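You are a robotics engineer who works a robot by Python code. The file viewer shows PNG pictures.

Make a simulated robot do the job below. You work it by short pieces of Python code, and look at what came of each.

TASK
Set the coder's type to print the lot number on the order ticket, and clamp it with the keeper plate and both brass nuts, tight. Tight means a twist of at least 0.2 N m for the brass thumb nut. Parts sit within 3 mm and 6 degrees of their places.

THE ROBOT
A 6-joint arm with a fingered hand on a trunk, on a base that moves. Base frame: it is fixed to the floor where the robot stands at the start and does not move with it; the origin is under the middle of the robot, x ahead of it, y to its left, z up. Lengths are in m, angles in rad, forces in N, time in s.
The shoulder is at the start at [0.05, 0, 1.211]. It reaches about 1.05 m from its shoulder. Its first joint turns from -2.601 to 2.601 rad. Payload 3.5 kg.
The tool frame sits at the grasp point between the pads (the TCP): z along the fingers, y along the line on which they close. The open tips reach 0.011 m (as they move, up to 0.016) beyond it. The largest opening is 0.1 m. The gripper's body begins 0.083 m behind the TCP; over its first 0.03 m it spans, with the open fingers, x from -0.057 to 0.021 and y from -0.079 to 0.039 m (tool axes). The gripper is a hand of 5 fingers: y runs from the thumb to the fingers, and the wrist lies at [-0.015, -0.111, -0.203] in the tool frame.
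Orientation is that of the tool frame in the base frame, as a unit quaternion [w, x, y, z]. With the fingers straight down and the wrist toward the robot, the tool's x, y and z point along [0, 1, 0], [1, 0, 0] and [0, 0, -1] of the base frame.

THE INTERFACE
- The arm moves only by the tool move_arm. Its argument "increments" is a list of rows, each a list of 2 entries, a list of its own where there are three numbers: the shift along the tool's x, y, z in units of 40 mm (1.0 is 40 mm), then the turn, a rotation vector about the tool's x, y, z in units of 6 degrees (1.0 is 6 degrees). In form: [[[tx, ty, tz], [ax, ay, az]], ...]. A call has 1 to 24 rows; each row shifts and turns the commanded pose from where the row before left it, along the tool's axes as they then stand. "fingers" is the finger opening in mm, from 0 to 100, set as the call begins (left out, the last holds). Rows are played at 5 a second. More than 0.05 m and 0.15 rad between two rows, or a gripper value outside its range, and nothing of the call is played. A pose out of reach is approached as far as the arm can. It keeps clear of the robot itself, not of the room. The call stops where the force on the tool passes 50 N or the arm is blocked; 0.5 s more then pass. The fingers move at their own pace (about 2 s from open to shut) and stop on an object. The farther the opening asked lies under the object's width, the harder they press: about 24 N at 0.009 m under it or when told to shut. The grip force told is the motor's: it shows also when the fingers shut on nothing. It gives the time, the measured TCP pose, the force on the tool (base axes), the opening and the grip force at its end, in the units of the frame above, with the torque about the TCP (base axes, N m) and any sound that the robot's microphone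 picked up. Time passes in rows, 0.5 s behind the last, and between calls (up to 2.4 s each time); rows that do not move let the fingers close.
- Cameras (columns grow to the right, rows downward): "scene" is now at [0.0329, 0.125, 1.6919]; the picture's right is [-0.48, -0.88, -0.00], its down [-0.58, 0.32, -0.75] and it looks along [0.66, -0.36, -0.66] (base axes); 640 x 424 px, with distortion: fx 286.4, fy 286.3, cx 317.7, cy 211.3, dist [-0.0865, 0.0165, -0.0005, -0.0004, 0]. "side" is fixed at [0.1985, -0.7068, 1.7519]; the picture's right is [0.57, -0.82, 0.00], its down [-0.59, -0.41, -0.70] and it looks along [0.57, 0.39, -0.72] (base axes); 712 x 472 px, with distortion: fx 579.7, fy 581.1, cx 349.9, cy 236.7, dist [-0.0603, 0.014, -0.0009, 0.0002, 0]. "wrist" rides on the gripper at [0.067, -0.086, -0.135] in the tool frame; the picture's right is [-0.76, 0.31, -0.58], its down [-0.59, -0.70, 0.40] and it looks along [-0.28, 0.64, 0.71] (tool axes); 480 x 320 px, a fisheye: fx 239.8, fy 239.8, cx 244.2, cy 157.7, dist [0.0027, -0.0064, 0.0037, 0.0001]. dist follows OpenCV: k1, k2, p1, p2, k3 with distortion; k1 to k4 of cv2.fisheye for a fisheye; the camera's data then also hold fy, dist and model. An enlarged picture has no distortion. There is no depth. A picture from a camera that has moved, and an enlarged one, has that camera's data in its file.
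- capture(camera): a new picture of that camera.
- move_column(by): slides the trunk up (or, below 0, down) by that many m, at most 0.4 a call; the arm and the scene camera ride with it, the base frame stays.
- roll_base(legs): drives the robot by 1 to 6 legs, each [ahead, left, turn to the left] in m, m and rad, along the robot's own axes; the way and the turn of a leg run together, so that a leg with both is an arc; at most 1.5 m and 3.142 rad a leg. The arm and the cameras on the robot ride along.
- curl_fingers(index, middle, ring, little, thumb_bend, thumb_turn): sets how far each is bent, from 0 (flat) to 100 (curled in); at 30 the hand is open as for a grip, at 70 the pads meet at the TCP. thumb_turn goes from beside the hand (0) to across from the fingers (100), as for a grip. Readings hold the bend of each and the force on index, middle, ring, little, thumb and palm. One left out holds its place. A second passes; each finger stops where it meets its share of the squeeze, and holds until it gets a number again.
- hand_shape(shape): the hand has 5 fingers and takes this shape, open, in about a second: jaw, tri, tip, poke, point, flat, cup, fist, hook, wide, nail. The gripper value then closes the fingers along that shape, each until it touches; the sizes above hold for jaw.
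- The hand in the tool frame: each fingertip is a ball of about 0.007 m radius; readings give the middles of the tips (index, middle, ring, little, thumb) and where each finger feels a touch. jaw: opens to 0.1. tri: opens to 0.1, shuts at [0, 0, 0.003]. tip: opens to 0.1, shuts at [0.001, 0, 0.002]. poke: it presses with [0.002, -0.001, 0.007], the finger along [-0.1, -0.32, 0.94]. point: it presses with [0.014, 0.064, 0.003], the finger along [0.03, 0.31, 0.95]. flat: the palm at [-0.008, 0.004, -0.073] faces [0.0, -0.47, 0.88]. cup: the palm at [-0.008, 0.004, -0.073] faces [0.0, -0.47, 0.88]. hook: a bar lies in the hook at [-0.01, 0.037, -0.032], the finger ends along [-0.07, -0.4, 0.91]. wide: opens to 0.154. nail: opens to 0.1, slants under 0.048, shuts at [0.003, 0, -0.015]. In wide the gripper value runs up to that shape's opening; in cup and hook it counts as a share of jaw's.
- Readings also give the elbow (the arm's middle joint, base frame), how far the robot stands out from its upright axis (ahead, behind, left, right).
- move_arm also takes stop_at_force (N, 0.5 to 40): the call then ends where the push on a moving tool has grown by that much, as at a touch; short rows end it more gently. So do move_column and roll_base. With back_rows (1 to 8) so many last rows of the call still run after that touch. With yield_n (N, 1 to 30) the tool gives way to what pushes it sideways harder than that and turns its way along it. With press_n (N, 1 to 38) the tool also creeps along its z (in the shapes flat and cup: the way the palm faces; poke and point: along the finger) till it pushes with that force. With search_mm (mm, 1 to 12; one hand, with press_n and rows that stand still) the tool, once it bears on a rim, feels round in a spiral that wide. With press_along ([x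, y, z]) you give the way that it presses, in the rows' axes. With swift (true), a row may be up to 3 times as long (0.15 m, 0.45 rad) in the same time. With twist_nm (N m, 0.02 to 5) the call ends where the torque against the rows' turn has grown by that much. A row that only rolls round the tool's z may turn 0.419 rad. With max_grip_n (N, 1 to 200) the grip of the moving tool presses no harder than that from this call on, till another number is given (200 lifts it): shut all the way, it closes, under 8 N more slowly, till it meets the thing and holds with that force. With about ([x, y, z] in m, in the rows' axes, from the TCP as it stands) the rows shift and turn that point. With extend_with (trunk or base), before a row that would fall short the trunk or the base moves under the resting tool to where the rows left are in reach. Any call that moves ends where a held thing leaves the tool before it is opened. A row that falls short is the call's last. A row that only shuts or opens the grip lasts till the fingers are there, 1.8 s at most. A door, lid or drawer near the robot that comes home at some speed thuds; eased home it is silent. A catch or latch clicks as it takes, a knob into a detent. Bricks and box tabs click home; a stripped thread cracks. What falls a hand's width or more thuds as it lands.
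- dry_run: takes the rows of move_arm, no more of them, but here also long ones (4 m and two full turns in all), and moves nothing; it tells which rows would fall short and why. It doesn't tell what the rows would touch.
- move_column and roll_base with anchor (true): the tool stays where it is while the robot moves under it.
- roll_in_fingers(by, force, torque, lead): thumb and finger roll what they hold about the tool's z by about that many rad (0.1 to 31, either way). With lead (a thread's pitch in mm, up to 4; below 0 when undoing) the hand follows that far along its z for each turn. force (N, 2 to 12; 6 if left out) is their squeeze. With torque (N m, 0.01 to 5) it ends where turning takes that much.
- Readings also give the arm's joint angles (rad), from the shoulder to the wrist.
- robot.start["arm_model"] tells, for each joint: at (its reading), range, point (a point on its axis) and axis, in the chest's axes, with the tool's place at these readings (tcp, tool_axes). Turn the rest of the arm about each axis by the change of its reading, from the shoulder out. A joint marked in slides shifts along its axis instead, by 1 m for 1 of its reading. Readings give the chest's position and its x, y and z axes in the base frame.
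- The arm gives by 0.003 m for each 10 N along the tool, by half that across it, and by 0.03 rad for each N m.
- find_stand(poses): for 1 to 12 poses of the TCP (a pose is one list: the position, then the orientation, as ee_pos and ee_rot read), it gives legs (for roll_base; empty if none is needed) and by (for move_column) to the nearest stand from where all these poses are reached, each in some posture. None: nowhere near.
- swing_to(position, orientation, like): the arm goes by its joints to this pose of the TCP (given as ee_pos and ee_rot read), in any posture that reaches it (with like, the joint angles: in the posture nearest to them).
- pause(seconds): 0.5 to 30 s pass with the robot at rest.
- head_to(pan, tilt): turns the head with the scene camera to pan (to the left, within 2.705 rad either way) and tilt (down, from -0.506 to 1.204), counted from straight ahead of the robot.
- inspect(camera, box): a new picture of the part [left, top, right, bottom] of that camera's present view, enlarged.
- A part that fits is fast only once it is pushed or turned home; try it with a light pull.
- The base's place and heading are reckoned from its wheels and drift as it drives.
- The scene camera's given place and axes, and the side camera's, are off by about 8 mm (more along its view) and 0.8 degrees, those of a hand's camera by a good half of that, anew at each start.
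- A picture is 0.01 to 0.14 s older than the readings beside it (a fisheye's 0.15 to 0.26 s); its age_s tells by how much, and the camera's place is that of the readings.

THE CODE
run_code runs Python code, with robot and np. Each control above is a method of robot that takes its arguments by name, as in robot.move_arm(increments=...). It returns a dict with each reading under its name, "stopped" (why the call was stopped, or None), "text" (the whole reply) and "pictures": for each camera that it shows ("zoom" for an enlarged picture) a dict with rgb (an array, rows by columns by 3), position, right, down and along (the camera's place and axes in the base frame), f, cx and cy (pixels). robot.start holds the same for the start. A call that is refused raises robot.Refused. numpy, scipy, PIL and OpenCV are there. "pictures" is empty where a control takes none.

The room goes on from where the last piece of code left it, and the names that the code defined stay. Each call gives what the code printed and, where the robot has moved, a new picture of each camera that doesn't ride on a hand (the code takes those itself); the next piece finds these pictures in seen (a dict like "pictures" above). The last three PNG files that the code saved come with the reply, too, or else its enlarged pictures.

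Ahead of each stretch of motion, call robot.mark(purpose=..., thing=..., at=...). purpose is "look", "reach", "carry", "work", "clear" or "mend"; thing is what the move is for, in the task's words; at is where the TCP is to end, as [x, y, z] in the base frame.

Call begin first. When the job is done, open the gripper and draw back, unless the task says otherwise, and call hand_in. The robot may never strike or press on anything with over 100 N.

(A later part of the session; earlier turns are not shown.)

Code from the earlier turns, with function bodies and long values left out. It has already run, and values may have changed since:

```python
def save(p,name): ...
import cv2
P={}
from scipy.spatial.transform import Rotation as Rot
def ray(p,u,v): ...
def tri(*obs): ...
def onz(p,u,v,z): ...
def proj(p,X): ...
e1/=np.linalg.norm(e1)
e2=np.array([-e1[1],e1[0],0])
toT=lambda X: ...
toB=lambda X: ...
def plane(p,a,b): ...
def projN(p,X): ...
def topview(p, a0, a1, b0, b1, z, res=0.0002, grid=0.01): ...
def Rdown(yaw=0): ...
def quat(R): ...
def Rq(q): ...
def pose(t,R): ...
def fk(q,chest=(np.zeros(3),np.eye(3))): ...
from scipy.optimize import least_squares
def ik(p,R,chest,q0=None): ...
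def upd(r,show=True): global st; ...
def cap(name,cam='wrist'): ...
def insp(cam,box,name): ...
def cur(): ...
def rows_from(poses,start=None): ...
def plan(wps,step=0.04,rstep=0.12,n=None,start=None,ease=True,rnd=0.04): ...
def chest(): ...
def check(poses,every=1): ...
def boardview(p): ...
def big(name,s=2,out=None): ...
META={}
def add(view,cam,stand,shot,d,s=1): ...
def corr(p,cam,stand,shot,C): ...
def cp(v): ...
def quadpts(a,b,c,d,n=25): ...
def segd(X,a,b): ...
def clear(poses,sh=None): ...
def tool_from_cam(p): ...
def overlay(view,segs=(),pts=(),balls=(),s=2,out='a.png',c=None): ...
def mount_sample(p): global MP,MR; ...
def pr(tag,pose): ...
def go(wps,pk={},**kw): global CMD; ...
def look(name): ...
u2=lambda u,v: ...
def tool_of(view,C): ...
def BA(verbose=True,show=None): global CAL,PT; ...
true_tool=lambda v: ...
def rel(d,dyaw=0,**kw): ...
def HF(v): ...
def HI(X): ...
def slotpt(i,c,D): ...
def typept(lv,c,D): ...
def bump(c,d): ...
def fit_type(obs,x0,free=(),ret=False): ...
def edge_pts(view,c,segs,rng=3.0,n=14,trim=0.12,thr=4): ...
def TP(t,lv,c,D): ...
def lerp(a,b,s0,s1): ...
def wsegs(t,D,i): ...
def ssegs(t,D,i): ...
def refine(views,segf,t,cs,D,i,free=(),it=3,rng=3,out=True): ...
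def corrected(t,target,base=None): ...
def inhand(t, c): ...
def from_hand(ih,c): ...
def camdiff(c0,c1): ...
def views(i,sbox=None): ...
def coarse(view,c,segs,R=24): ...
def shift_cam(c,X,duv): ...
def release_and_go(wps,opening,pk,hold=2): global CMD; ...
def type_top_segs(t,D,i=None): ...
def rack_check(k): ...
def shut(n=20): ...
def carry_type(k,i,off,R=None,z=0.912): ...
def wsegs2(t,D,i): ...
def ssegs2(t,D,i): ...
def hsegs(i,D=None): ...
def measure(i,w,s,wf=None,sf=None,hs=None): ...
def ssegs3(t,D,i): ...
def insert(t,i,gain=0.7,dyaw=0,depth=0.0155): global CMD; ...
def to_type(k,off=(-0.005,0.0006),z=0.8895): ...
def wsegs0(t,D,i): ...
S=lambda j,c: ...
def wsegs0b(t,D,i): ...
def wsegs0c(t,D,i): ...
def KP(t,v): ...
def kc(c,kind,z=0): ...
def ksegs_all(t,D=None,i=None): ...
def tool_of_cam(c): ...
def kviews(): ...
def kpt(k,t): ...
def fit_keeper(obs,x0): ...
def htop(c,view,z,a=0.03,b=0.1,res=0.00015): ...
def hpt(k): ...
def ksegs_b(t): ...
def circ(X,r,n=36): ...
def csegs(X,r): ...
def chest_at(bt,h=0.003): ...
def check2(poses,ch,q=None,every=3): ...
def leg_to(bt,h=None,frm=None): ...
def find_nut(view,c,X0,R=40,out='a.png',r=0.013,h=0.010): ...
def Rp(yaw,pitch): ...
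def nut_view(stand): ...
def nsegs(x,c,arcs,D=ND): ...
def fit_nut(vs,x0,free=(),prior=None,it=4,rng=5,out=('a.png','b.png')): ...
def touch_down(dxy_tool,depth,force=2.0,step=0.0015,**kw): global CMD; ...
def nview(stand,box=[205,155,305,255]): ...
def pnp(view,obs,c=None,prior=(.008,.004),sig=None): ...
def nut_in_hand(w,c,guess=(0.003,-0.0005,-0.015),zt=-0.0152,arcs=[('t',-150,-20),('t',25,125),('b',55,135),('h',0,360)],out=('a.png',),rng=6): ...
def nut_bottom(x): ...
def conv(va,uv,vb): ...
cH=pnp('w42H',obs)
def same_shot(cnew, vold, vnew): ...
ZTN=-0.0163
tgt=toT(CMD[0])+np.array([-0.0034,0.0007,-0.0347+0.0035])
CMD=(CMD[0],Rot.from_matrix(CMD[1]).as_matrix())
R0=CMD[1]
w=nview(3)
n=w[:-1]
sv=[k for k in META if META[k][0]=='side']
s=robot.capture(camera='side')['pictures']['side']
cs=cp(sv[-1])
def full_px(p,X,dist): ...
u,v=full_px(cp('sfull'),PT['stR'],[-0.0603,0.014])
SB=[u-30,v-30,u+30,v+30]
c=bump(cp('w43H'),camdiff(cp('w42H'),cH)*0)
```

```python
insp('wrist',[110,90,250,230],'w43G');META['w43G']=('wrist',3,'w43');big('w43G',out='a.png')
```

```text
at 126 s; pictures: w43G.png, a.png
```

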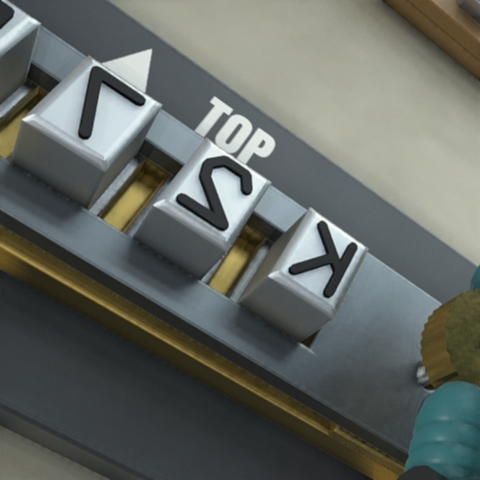

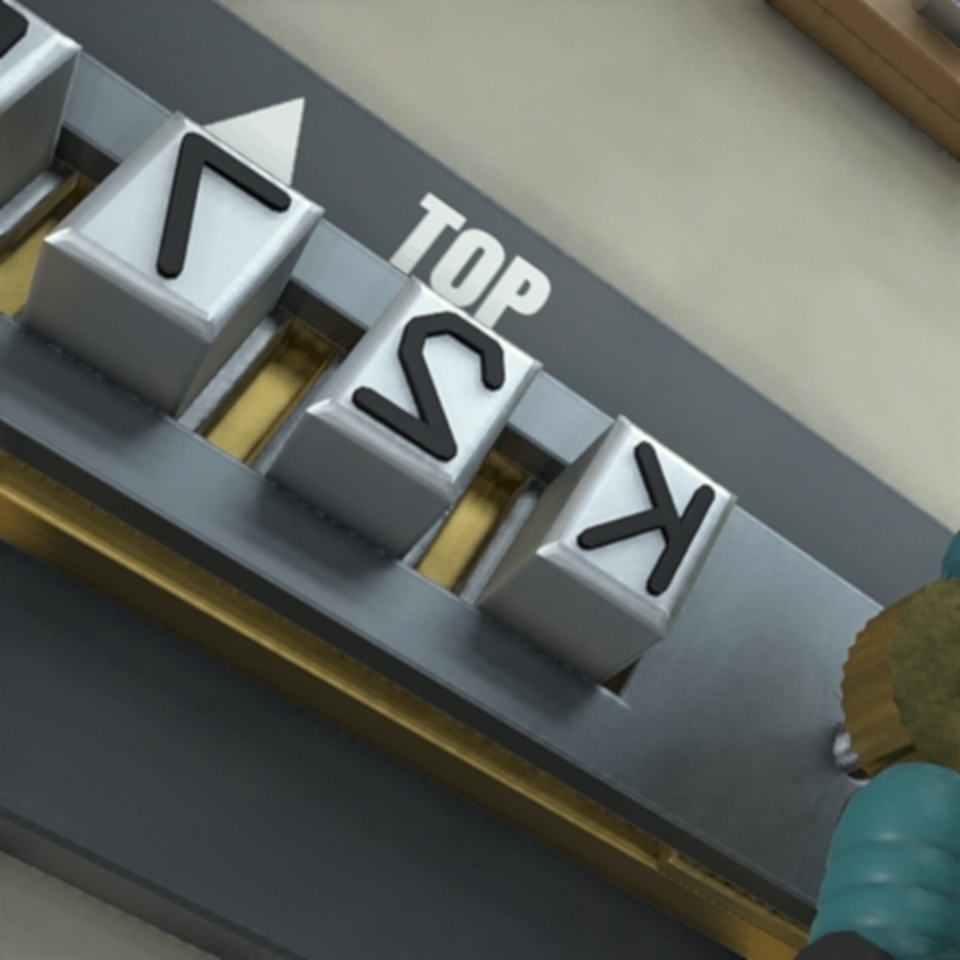

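```python
zt_=hpt('T3FL')[2];print(zt_)
for k,uv in {'gK1':(445,191),'gK2':(512,232),'gK3':(379,291),'gK4':(452,335),'g21':(142,152),'g22':(286,126),'g23':(232,205)}.items(): PT[k]=onz(cH,*u2(*uv),zt_+0.0012)
PT['wNRk']=onz(cH,*u2(436,453),0.8853)
obs={'gK1':(643,450),'gK2':(707,493),'gK3':(586,541),'gK4':(657,586),'g21':(361,396),'g22':(494,381),'g23':(446,452),'T3FL':(621,416),'T3FR':(738,497),'T3NL':(538,553),'T3NR':(665,637),'T2FL':(413,277),'T2FR':(543,365),'T2NL':(307,411),'T2NR':(449,502),'T1FL':(178,112),'T1FR':(324,211),'T1NL':(46,240),'T1NR':(211,340),'TA':(305,97),'wNRk':(629,708)}
cG=pnp('w43G',obs)
def nut_off(cfix,vfix,w,stud='stR',zt=None,hole=(470,364),arcs=[('t',-150,-20),('t',25,125),('b',55,135),('h',0,360)]):
    cN=same_shot(cfix,vfix,w);p,R=tool_of_cam(cN);print('true TCP',toT(p),'yaw %.2f'%np.degrees(np.arctan2(R[:,1]@e2,R[:,1]@e1)),'tilt',np.degrees(toT(R[:,2])[:2]).round(2))
    X=onz(cN,*u2(*hole),p[2]-(zt or ZTN))
    x,D=fit_nut([(w,cN,arcs)],np.r_[X,0,0],free=('r',),prior=np.array([.01,.01,.00003,.1,.1]),rng=5,out=('a.png',))
    o=toT(nut_bottom(x)-PT[stud]);print('nut-stud mm',(o*1000).round(2));return o,x,cN
o,x,cN=nut_off(cG,'w43G','w43N')
S=PT['stR'];overlay('w43N',segs=csegs(np.r_[S[:2],0.8853],0.003)+csegs(S,0.003)+nsegs(x,cN,[('t',0,360),('b',0,360),('h',0,360)])+csegs(nut_bottom(x),0.0033),c=cN,out='a.png')
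```

```text
0.9002
pnp [-0.6  3.7 -0.1  3.5  2.8  2.2] {'T3FL': array([-1. , -0.4]), 'T3NR': array([ 1.9, -0.1]), 'T2NR': array([2.1, 0.7]), 'T1FL': array([1.4, 0.3]), 'T1FR': array([1.1, 0.6]), 'T1NR': array([-0.1,  1.6])}
true TCP [ 0.6058 -0.3519  0.8963] yaw -2.90 tilt [0.14 0.09]
nut top [ 0.6064 -0.3511  0.9126] sd mm [0.04 0.04 0.03] tilt deg [1.1 0.1] [0.3 0.5] {'r': 13.03}
nut-stud mm [-1.52 -0.01  3.86]
at 126 s; pictures: a.png
```

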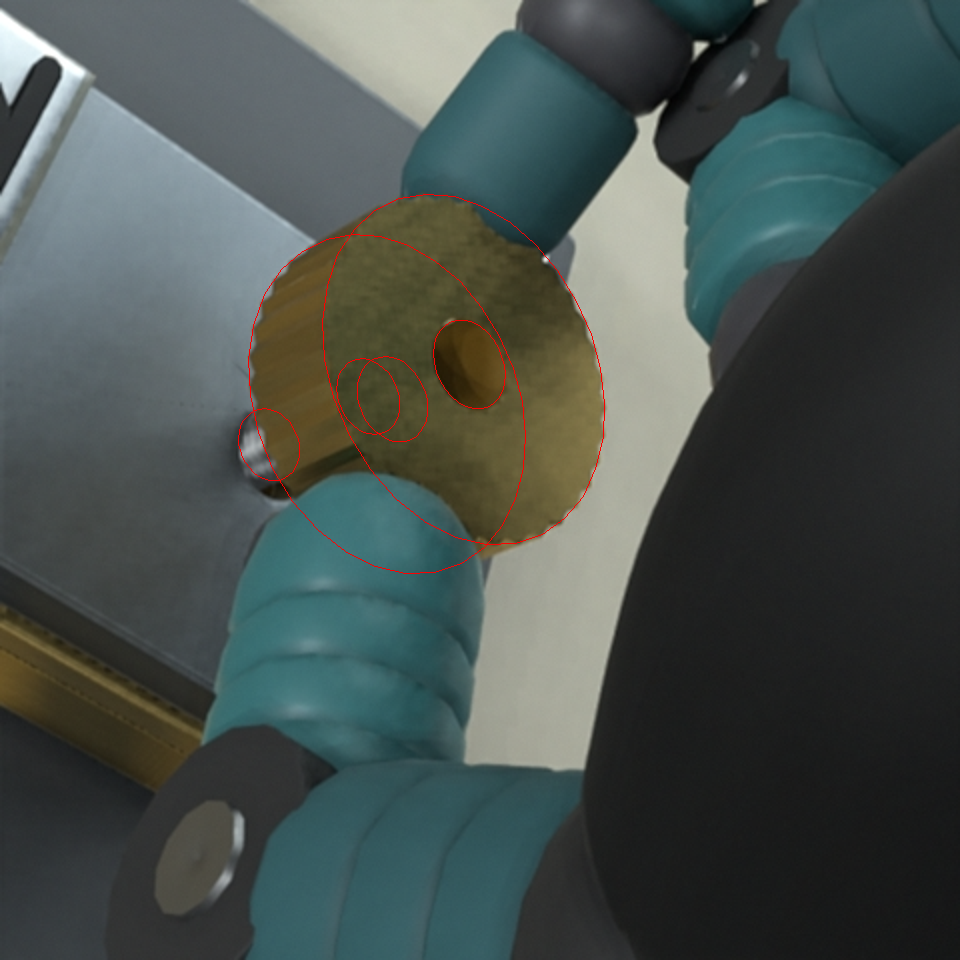

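```python
d=CMD[1].T@(0.0011*e1-0.0001*e2)
r=touch_down(d[:2],0.0075,force=2.0,step=0.001)
print(r['fingertips'])
w=nview(3);n=w[:-1];insp('wrist',[110,90,250,230],n+'G');META[n+'G']=('wrist',3,n);big(w,out='a.png');big(n+'G',out='b.png');print(n)
```

```text
t 128.3 T [ 0.61   -0.3495  0.8953] yaw -2.99 tilt [0.08 0.09] F [ 0.5 -0.7  0.3] Tq [-0.006 -0.021 -0.03 ] open 0.0196 grip 5.3 stop stopped in row 8: the force on the tool changed by as much as was asked; the commanded pose now lies on the row's line, as far along as the tool got
sank mm 4.1 [5.8, 0.0, 0.0, 0.1, 5.8, 0.1] [[0.0025, 0.0125, -0.0137], None, None, None, [0.0031, -0.0133, -0.0132]]
[[0.0034, 0.017, -0.0143], [-0.0079, -0.0161, -0.0453], [-0.0232, -0.0193, -0.0531], [-0.0319, -0.017, -0.0607], [0.0033, -0.0187, -0.0148]]
w44
at 128 s; pictures: scene, side, w44G.png, a.png, b.png
```

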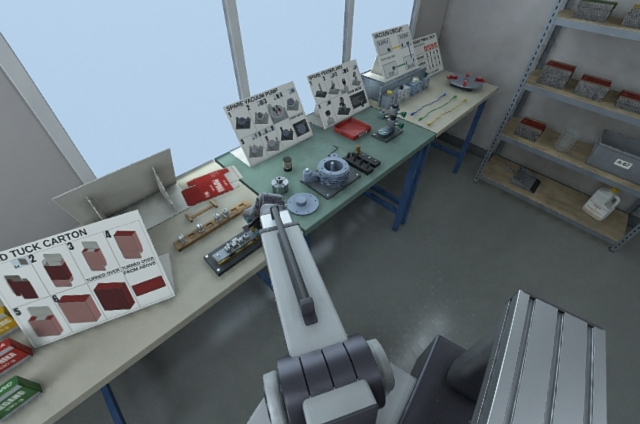

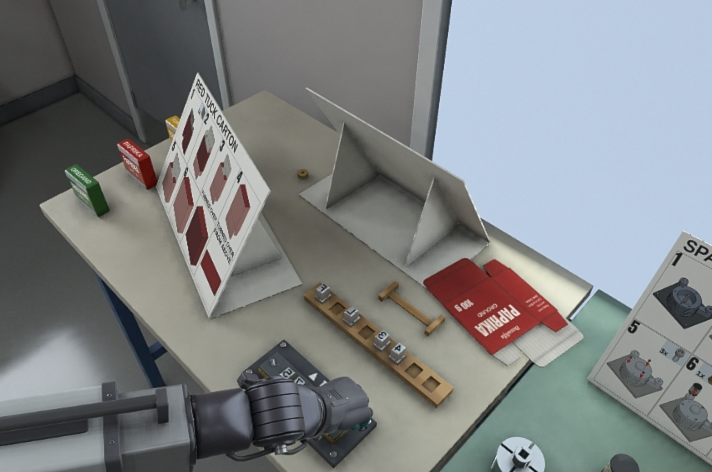

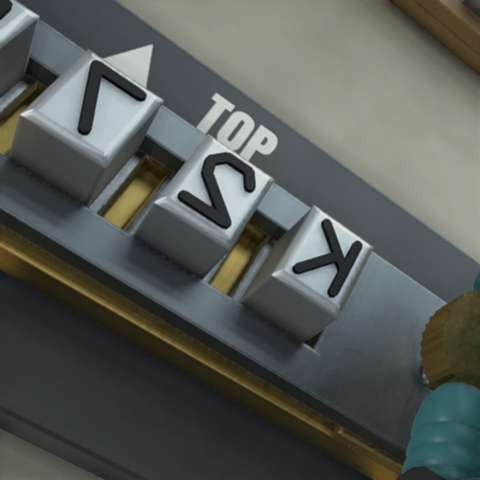

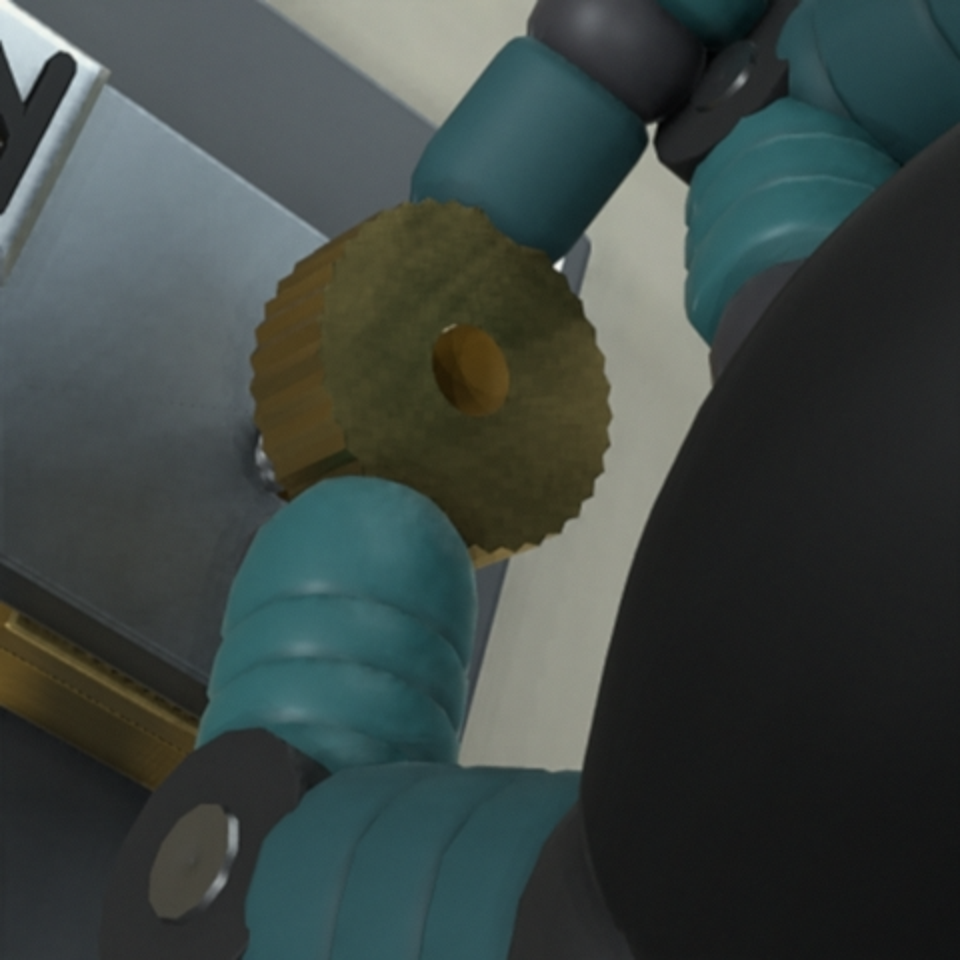

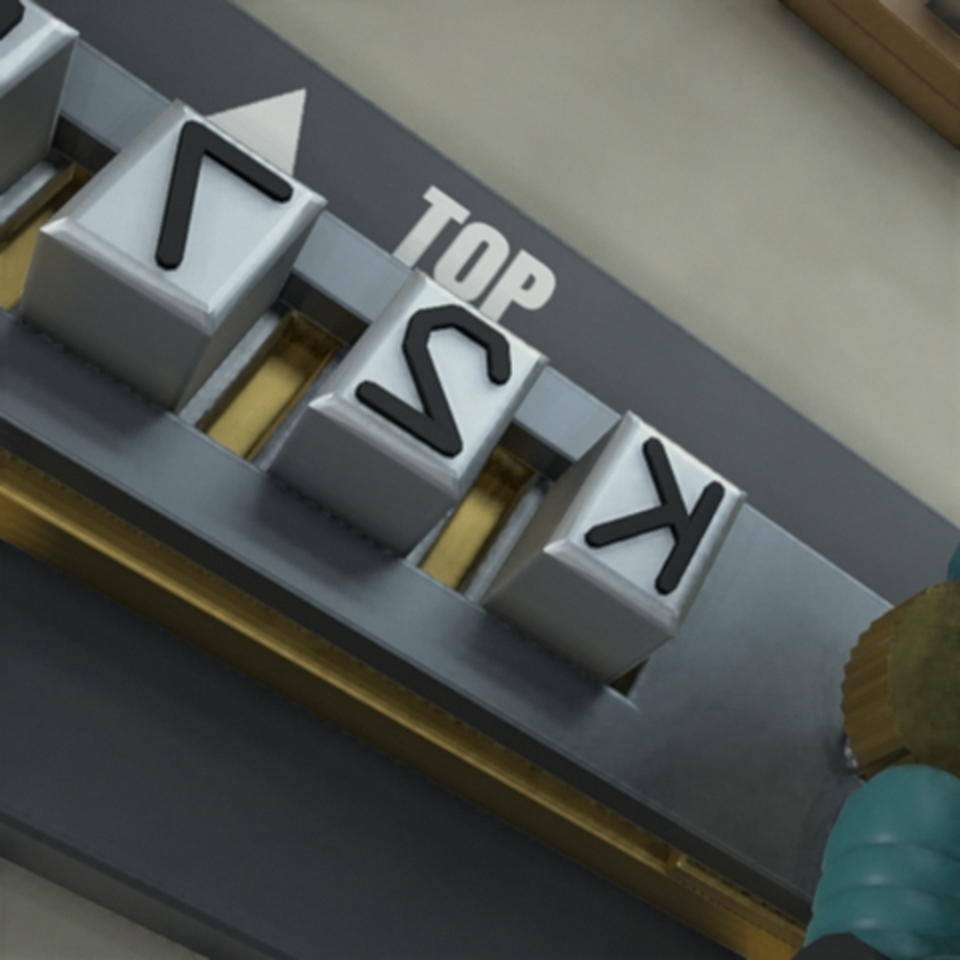

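```python
obs={'gK1':(654,446),'gK2':(717,490),'gK3':(593,539),'gK4':(665,586),'g21':(364,390),'g22':(499,377),'g23':(452,448),'T3FL':(630,411),'T3FR':(748,494),'T3NL':(543,550),'T3NR':(674,636),'T2FL':(418,268),'T2FR':(550,360),'T2NL':(309,405),'T2NR':(455,499),'T1FL':(177,99),'T1FR':(328,202),'T1NL':(40,231),'T1NR':(210,333),'TA':(306,88),'wNRk':(636,709)}
cG=pnp('w44G',obs)
o,x,cN=nut_off(cG,'w44G','w44N',hole=(471,370),zt=-0.0168)
overlay('w44N',segs=csegs(np.r_[S[:2],0.8853],0.003)+csegs(S,0.003)+nsegs(x,cN,[('t',0,360),('b',0,360),('h',0,360)])+csegs(nut_bottom(x),0.0033),c=cN,out='a.png')
```

```text
pnp [-0.9  3.1 -0.9  2.8  3.5  0.9] {'gK1': array([-1.2,  0.3]), 'g22': array([ 0.1, -1.1]), 'T3FL': array([-1.5, -0.1]), 'T3NL': array([1. , 1.1]), 'T3NR': array([2.1, 0.5]), 'T2FL': array([-1. ,  0.3]), 'T2NR': array([1.6, 0.6]), 'T1FL': array([1.3, 0.7]), 'T1NL': array([ 0.7, -1.3]), 'T1NR': array([0.1, 1.4]), 'TA': array([ 0.6, -1.1]), 'wNRk': array([1.5, 0.9])}
true TCP [ 0.6071 -0.352   0.8929] yaw -2.87 tilt [0.13 0.1 ]
nut top [ 0.6071 -0.351   0.9097] sd mm [0.04 0.04 0.03] tilt deg [-1.  -2.2] [0.4 0.5] {'r': 13.03}
nut-stud mm [-0.52 -0.29  1.03]
at 128 s; pictures: a.png
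```

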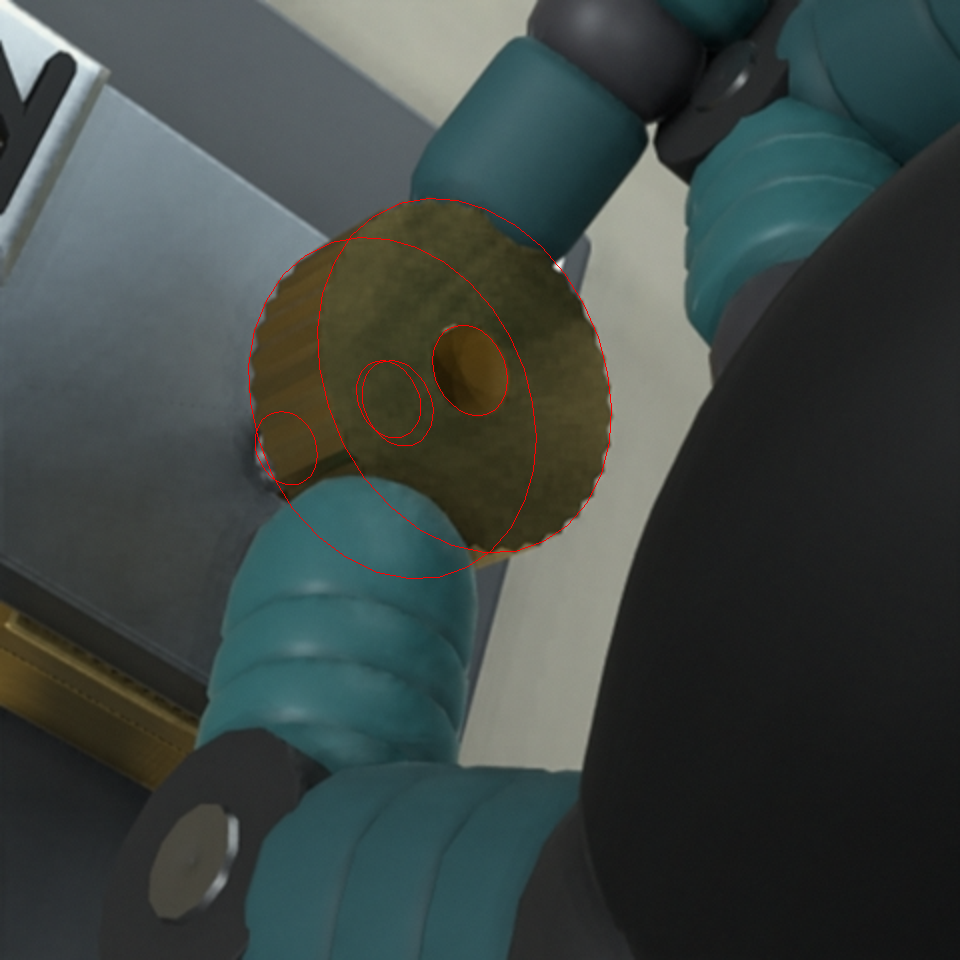

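```python
robot.mark(purpose='work',thing='right brass nut',at=[float(v) for v in toB([0.609,-0.350,0.882])])
d=CMD[1].T@(0.0002*e1+0.0005*e2)/0.04
rows=[[[float(d[0]),float(d[1]),0],[0,0,0]]]+[[[0,0,0],[0,0,0]]]*6
r=upd(robot.move_arm(increments=rows,press_n=2.5));print(r['text'])
def shot(boxG=[110,90,250,230],stand=3):
    w=nview(stand);n=w[:-1];insp('wrist',boxG,n+'G');META[n+'G']=('wrist',stand,n);big(w,out='a.png');big(n+'G',out='b.png');print(n);return n
n=shot()
```

```text
t 129.8 T [ 0.6099 -0.3491  0.895 ] yaw -2.99 tilt [0.08 0.09] F [ 0.4 -1.2  1.5] Tq [-0.025  0.026  0.01 ] open 0.0196 grip 5.1 stop None
time_s: 129.8
ee_pos: [0.5426, -0.4466, 0.895]
ee_rot: [0.0, 0.781, 0.625, 0.001]
ft_force: [0.2, -1.3, 1.5]
mean force: [0.18, -0.44, 1.64]
wrist_torque: [-0.02, 0.03, 0.01]
opening: 0.0196
gripper_force: 5.1
shape: nail
bend: [73.0, 100.0, 100.0, 100.0, 47.0, 100.0]
finger forces: [5.9, 0.0, 0.0, 0.0, 5.6, 0.1]
fingertips: [[0.0034, 0.017, -0.0143], [-0.0079, -0.0161, -0.0453], [-0.0232, -0.0193, -0.0531], [-0.0319, -0.017, -0.0607], [0.0033, -0.0187, -0.0148]]
touch: [[0.0029, 0.0121, -0.0139], -, -, -, [0.0028, -0.0128, -0.0141]]
joint angles: [0.653, 1.354, 0.0, 0.054, 0.365, -0.791, -0.618]
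elbow: [0.3534, -0.3788, 1.1186]
joints allow a turn about the tool's z of: [2.967, -2.269]
trunk travel left (down, up): [-0.706, 0.004]
robot x, y, heading: [-0.0346, -0.1187, -0.005]
stands out: [0.635, 0.34, 0.31, 0.392]
chest position: [-0.0339, -0.1199, 1.2106]
chest axes: [[1.0, -0.0018, 0.001], [0.0018, 1.0, 0.0001], [-0.001, -0.0001, 1.0]]
head pan, tilt: [-0.951, 0.798]
w45
at 130 s; pictures: scene, side, w45G.png, a.png, b.png
```

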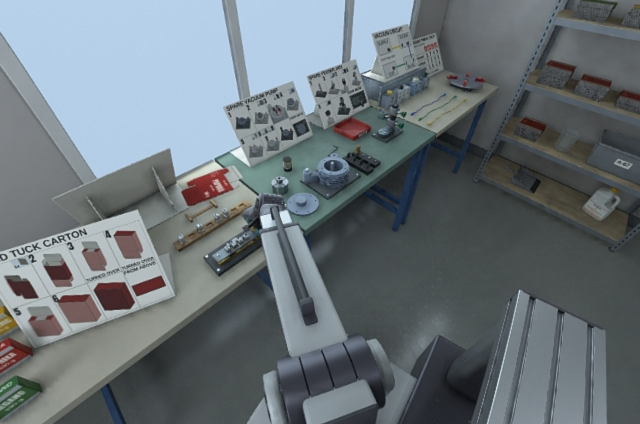

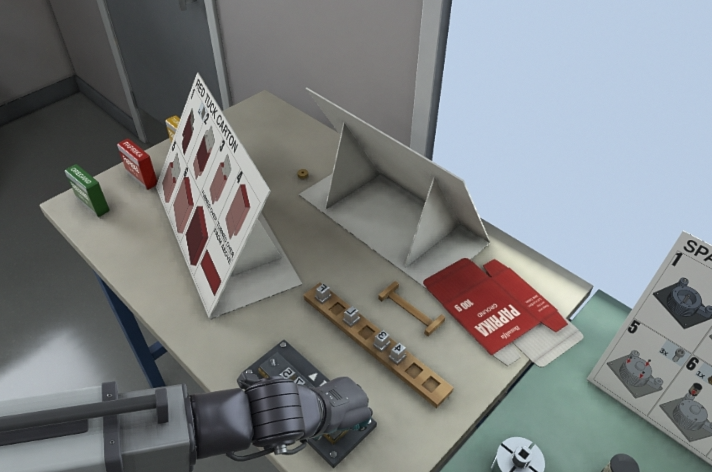

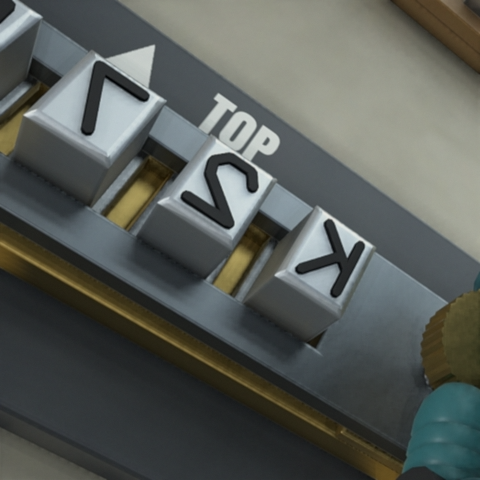

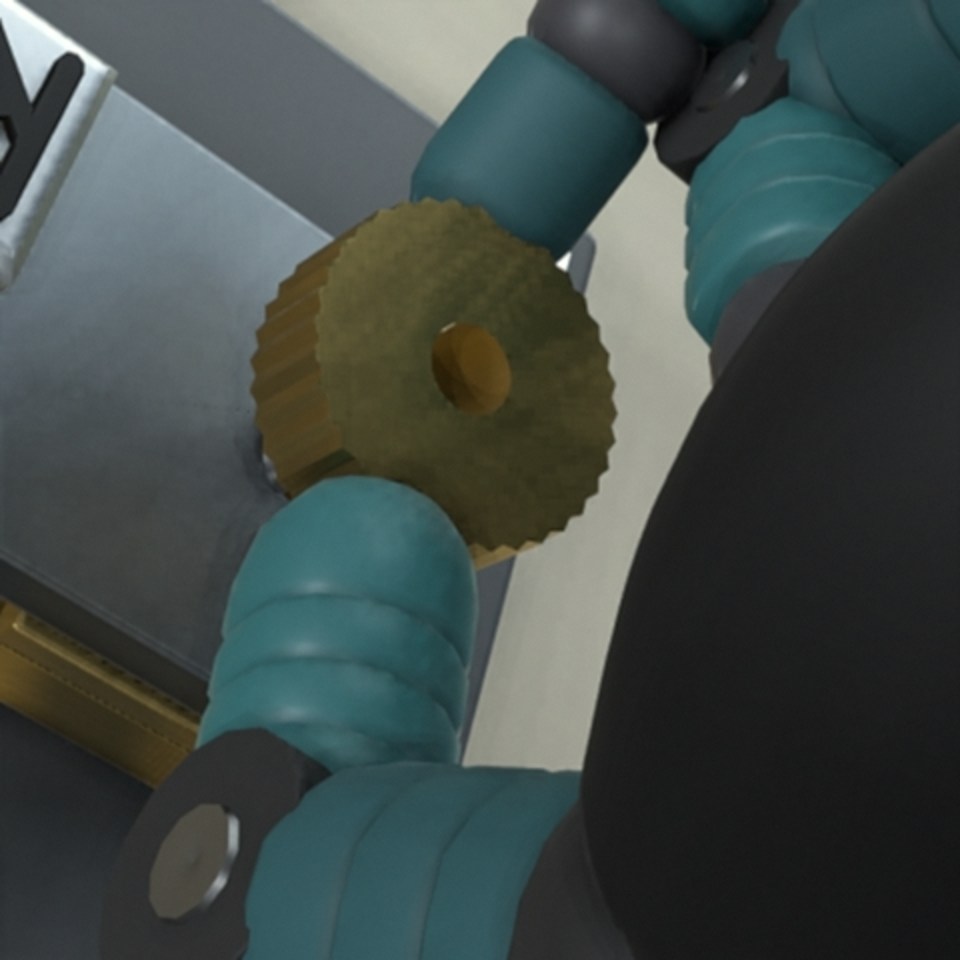

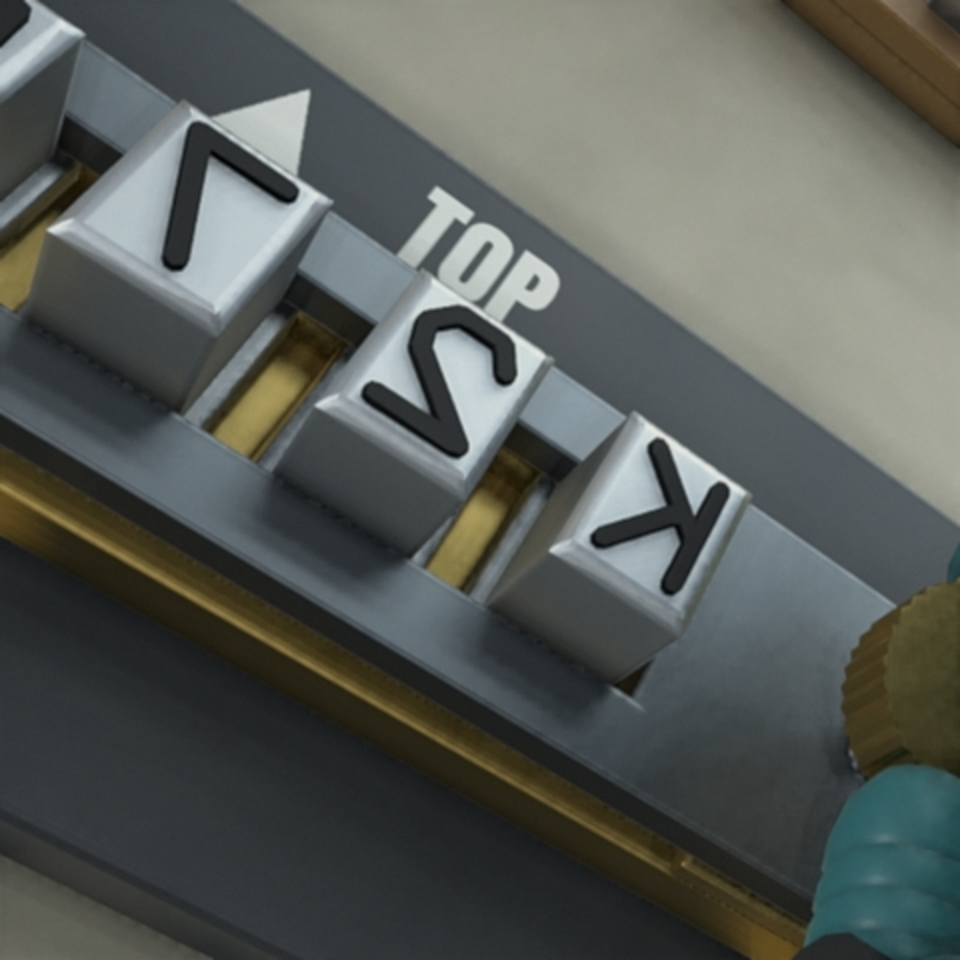

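```python
def gray(v): return cv2.cvtColor(np.asarray(P[v]['rgb']).astype(np.uint8),cv2.COLOR_RGB2GRAY).astype(np.float32)
def Hplane(ca,cb,z):
    # homography from view b pixels to view a pixels over the level plane z
    src=np.array([[100,100],[380,100],[380,380],[100,380]],float);dst=np.array([projN(ca,onz(cb,u,v,z)) for u,v in src])
    return cv2.getPerspectiveTransform(src.astype(np.float32),dst.astype(np.float32))
def track(ref,cref,keys,view,c0=None,hw=11,S=22,prior=(.008,.004),thr=0.8,verbose=True):
    c=c0 or cp(view);A=gray(ref);B=gray(view);H_,W_=B.shape
    for it in range(2):
        obs={}
        for k in keys:
            X=hpt(k);Wp=cv2.warpPerspective(A,Hplane(cref,c,X[2]),(W_,H_),flags=cv2.INTER_CUBIC|cv2.WARP_INVERSE_MAP)
            q=projN(c,X);u,v=np.round(q).astype(int);s=S if it==0 else 4
            if min(u,v)<hw+1 or u>W_-hw-2 or v>H_-hw-2: continue
            T=Wp[v-hw:v+hw+1,u-hw:u+hw+1];x0,y0=max(0,u-hw-s),max(0,v-hw-s);Q=B[y0:v+hw+s+1,x0:u+hw+s+1]
            m=cv2.matchTemplate(Q,T,cv2.TM_CCOEFF_NORMED);j,i=np.unravel_index(m.argmax(),m.shape)
            if m[j,i]<thr or i in(0,m.shape[1]-1) or j in(0,m.shape[0]-1): continue
            f=lambda a,b,c_:0.5*(a-c_)/(a-2*b+c_)
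            du=x0+i+f(m[j,i-1],m[j,i],m[j,i+1])+hw-u;dv=y0+j+f(m[j-1,i],m[j,i],m[j+1,i])+hw-v
            obs[k]=q+[du,dv]
        c00=cp(view)
        def res(d):
            cc=bump(c00,d);return np.r_[np.concatenate([(projN(cc,hpt(k))-uv)/0.4 for k,uv in obs.items()]),d[:3]/prior[0],d[3:]/prior[1]]
        s_=least_squares(res,np.zeros(6),x_scale=1e-3,loss='cauchy' if it==0 else 'soft_l1',f_scale=3 if it==0 else 1);c=bump(c00,s_.x)
    if verbose: print('track',len(obs),'of',len(keys),(s_.x*1000).round(1),'rms',np.sqrt(np.mean((s_.fun[:-6]*0.4)**2)).round(2))
    return c
c44=cG
for k,uv in {'g71':(169,260),'g72':(196,131),'g73':(285,191),'g24':(452,315),'gK5':(683,526)}.items(): PT[k]=onz(c44,*u2(*uv),zt_+0.0012)
for k,uv in {'oT':(432,190),'oO':(475,250),'oP':(548,285)}.items(): PT[k]=onz(c44,*u2(*uv),PT['TA'][2])
PT['kx']=onz(c44,*u2(680,860),0.880)
KEYS=['gK1','gK2','gK3','gK4','gK5','g21','g22','g23','g24','g71','g72','g73','TA','oT','oP','wNRk','T3NL','T2NL','T1NL']
c45=track('w44G',c44,KEYS,'w45G')
o,x,cN=nut_off(c45,'w45G','w45N',hole=(472,368),zt=-0.0168)
overlay('w45N',segs=csegs(np.r_[S[:2],0.8853],0.003)+csegs(S,0.003)+nsegs(x,cN,[('t',0,360),('b',0,360),('h',0,360)])+csegs(nut_bottom(x),0.0033),c=cN,out='a.png')
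```

```text
track 19 of 19 [-0.9  3.  -0.9  2.7  3.4  1.1] rms 0.05
true TCP [ 0.607  -0.3515  0.8926] yaw -2.88 tilt [0.13 0.12]
nut top [ 0.6071 -0.3505  0.9094] sd mm [0.04 0.04 0.03] tilt deg [-3.1 -2.7] [0.4 0.6] {'r': 13.05}
nut-stud mm [-0.43 -0.16  0.73]
at 130 s; pictures: a.png
```

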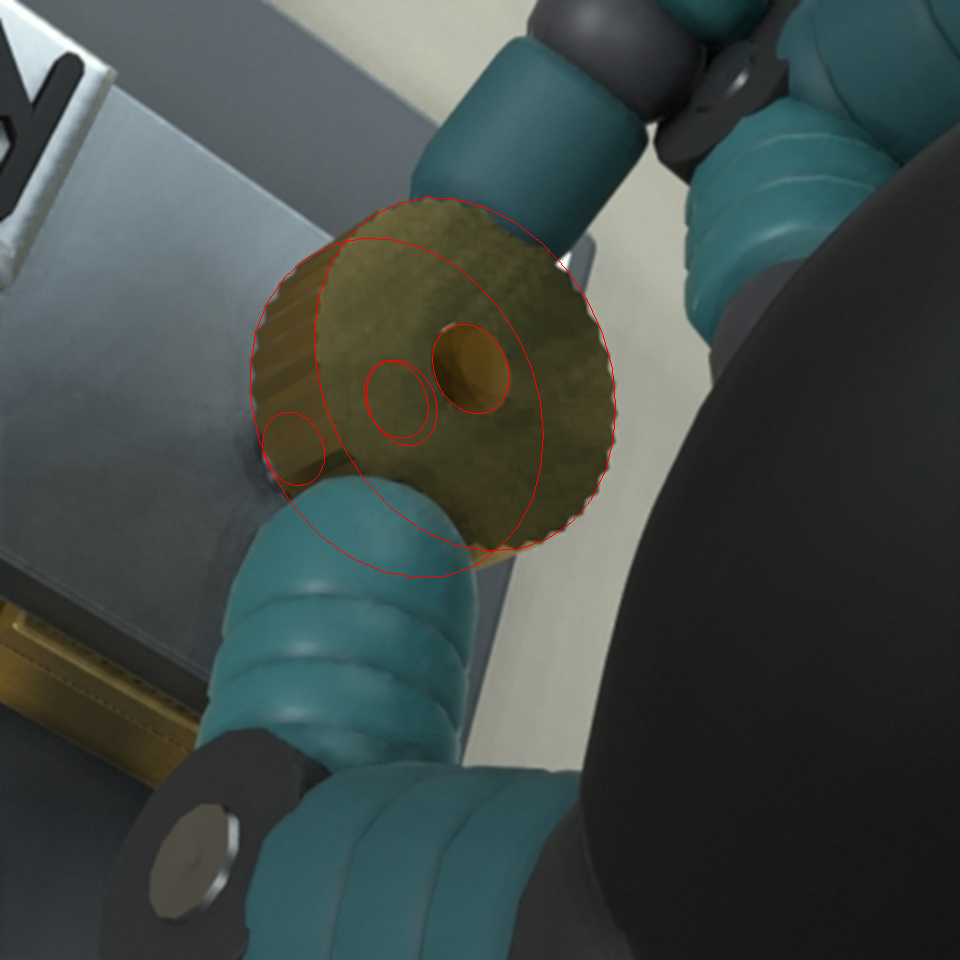

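```python
d=CMD[1].T@(0.0002*e1-0.0005*e2)/0.04
rows=[[[float(d[0]),float(d[1]),0],[0,0,0.3]]]+[[[0,0,0],[0,0,a]] for a in(0.6,0.8,0.8,0.8,0.6,0.3)]+[[[0,0,0],[0,0,0]]]*3
r=upd(robot.move_arm(increments=rows,press_n=2.5,about=[0.0016,0,-0.008]));print(r['text'])
n=shot([100,110,240,250])
c46=track('w44G',c44,KEYS,n+'G',S=30)
x_,y_=0,0
o,x,cN=nut_off(c46,n+'G',n+'N',hole=(472,368),zt=-0.0168,arcs=[('t',-175,-45),('t',0,100),('b',30,110),('h',0,360)])
overlay(n+'N',segs=csegs(np.r_[S[:2],0.8853],0.003)+csegs(S,0.003)+nsegs(x,cN,[('t',0,360),('b',0,360),('h',0,360)])+csegs(nut_bottom(x),0.0033),c=cN,out='c.png')
big(n+'N',out='a.png')
```

```text
t 132.0 T [ 0.6085 -0.3488  0.8939] yaw -27.86 tilt [0.03 0.16] F [-0.2 -0.5  1.9] Tq [ 0.025 -0.026 -0.02 ] open 0.0193 grip 5.3 stop None
time_s: 132.0
ee_pos: [0.5412, -0.4461, 0.8939]
ee_rot: [-0.001, 0.897, 0.442, 0.001]
ft_force: [-0.3, -0.5, 1.9]
mean force: [0.41, -0.43, 2.09]
wrist_torque: [0.02, -0.03, -0.02]
opening: 0.0193
gripper_force: 5.3
shape: nail
bend: [73.0, 100.0, 100.0, 100.0, 47.0, 100.0]
finger forces: [6.0, 0.1, 0.1, 0.0, 5.5, 0.0]
fingertips: [[0.0034, 0.017, -0.0143], [-0.0079, -0.0161, -0.0453], [-0.0232, -0.0193, -0.0531], [-0.0319, -0.017, -0.0607], [0.0033, -0.0187, -0.0148]]
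touch: [[0.0036, 0.0125, -0.0131], -, -, -, [0.0027, -0.0131, -0.0151]]
joint angles: [0.564, 1.347, 0.0, 0.038, -0.082, -0.705, 0.136]
elbow: [0.3628, -0.3395, 1.1174]
joints allow a turn about the tool's z of: [2.618, -2.793]
trunk travel left (down, up): [-0.706, 0.004]
robot x, y, heading: [-0.0346, -0.1188, -0.005]
stands out: [0.627, 0.34, 0.31, 0.389]
chest position: [-0.0339, -0.1198, 1.2106]
chest axes: [[1.0, -0.0018, 0.001], [0.0018, 1.0, 0.0], [-0.001, 0.0, 1.0]]
head pan, tilt: [-0.951, 0.798]
w46
track 17 of 19 [ 0.4  0.9  1.  -6.4  4.4  0.1] rms 0.43
true TCP [ 0.6059 -0.3514  0.8926] yaw -28.22 tilt [-0.17 -0.05]
nut top [ 0.6066 -0.351   0.9094] sd mm [0.03 0.04 0.03] tilt deg [-1.8 -1.6] [0.3 0.5] {'r': 13.11}
nut-stud mm [-1.11 -0.41  0.72]
at 132 s; pictures: scene, side, b.png, c.png, a.png
```

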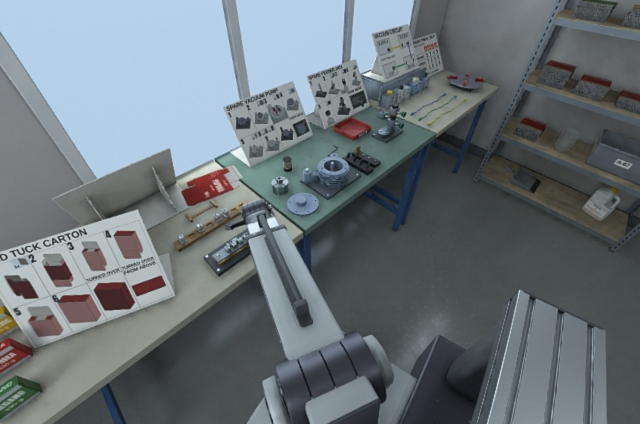

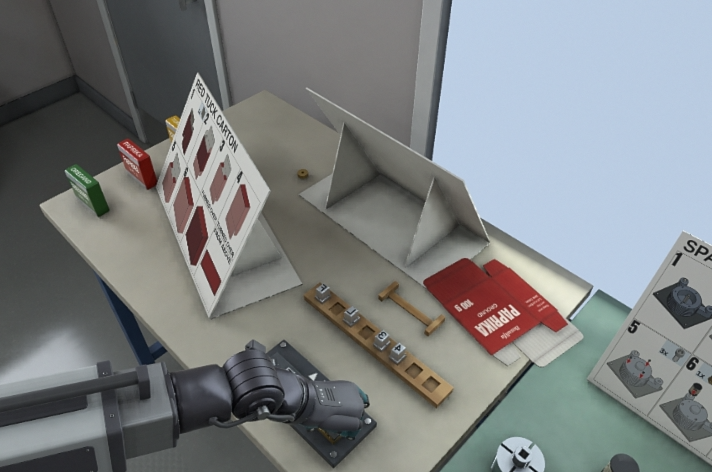

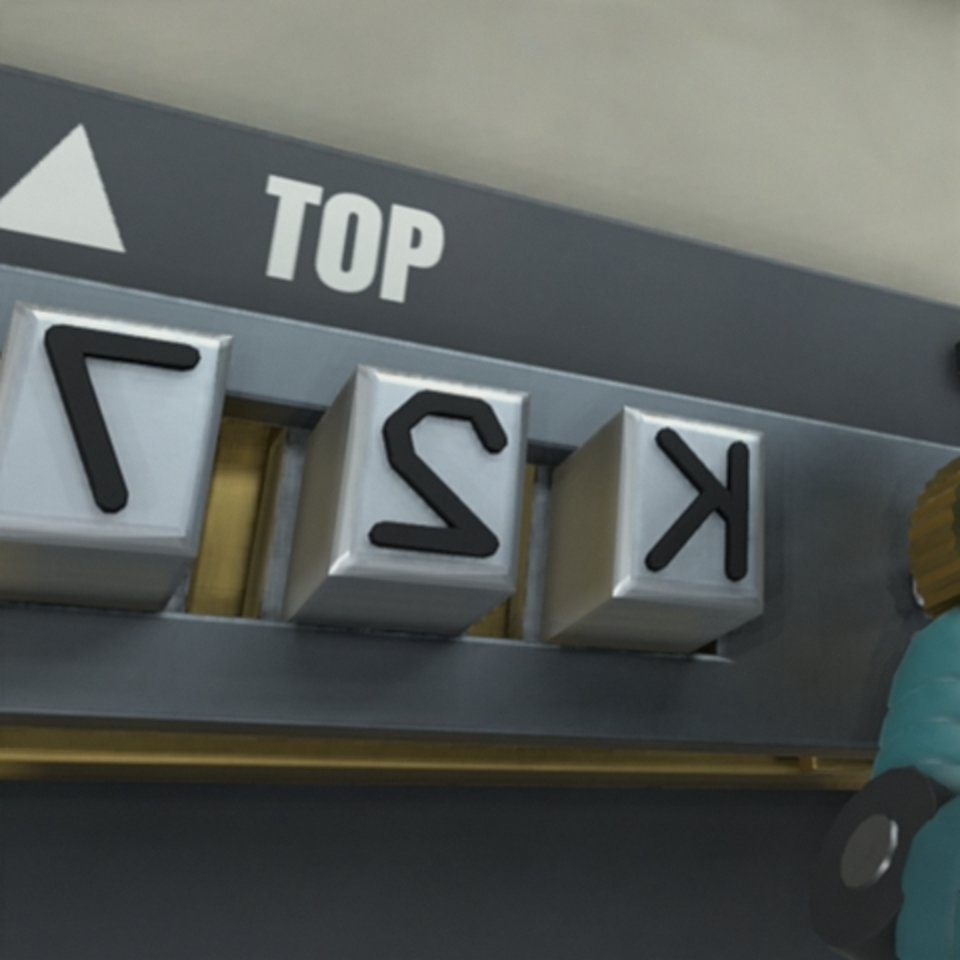

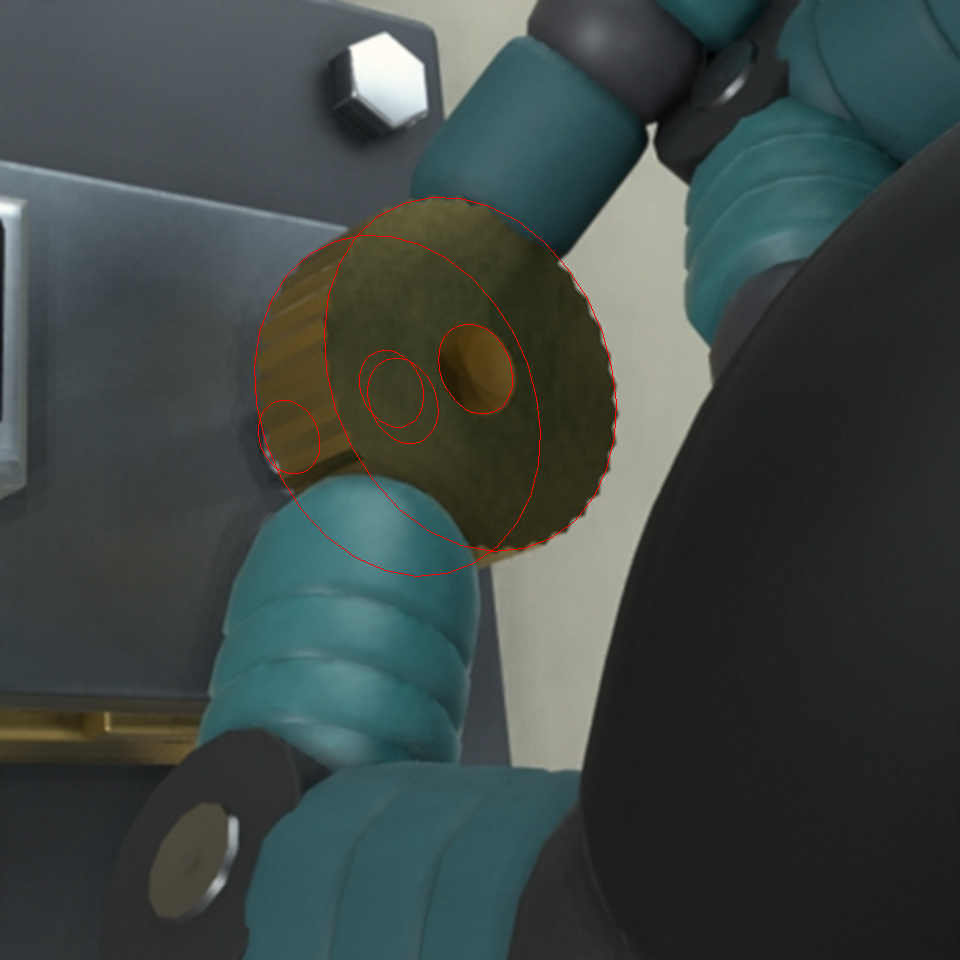

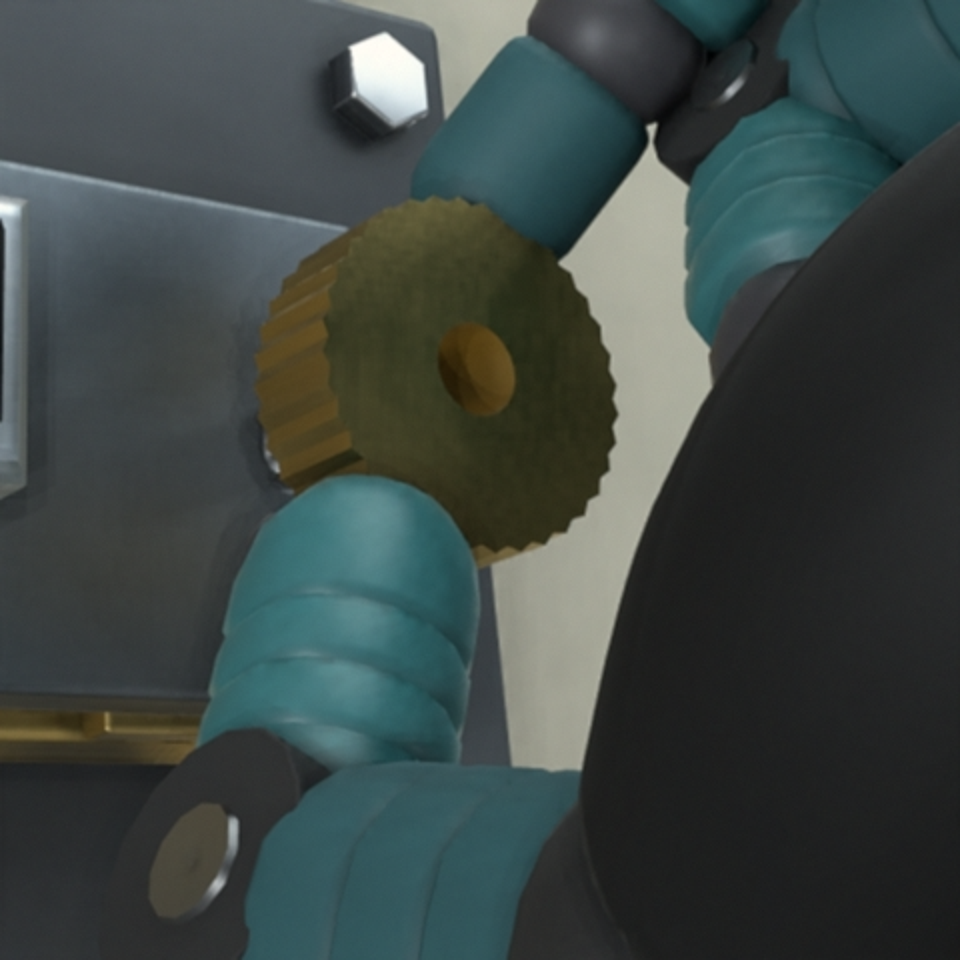

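```python
r=upd(robot.roll_in_fingers(by=2.0,force=5,lead=1.0,torque=0.1));print(r['text'])
n=shot([100,110,240,250])
c47=track('w46G',c46,KEYS,n+'G',S=30)
AR=[('t',-175,-45),('t',0,100),('b',30,110),('h',0,360)]
big(n+'N',out='a.png')
```

```text
t 148.6 T [ 0.6084 -0.3492  0.8943] yaw -27.86 tilt [-0.07  0.09] F [ 0.4 -0.   0.2] Tq [-0.002  0.01   0.   ] open 0.027 grip 0.0 stop None
time_s: 148.6
ee_pos: [0.5411, -0.4465, 0.8943]
ee_rot: [-0.001, 0.897, 0.442, 0.0]
ft_force: [0.4, -0.1, 0.2]
wrist_torque: [0.0, 0.01, 0.0]
opening: 0.027
gripper_force: 0.0
shape: nail
bend: [71.0, 93.0, 95.0, 98.0, 48.0, 100.0]
finger forces: [0.0, 0.0, 0.1, 0.0, 0.1, 0.0]
fingertips: [[0.0101, 0.02, -0.014], [-0.0079, -0.0134, -0.0346], [-0.0236, -0.0167, -0.0432], [-0.0332, -0.0164, -0.0518], [-0.0039, -0.0209, -0.0143]]
joint angles: [0.565, 1.349, 0.0, 0.038, -0.082, -0.707, 0.134]
elbow: [0.3623, -0.3382, 1.1175]
trunk travel left (down, up): [-0.706, 0.004]
robot x, y, heading: [-0.0346, -0.1188, -0.005]
stands out: [0.637, 0.34, 0.31, 0.389]
chest position: [-0.0338, -0.1198, 1.2106]
chest axes: [[1.0, -0.0018, 0.0009], [0.0018, 1.0, 0.0], [-0.0009, 0.0, 1.0]]
head pan, tilt: [-0.951, 0.798]
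fingers rolled: 1.972
strokes: 8
w47
track 18 of 19 [ 0.4  0.9  0.9 -5.9  4.2 -0.6] rms 0.04
at 149 s; pictures: scene, side, w47G.png, b.png, a.png
```

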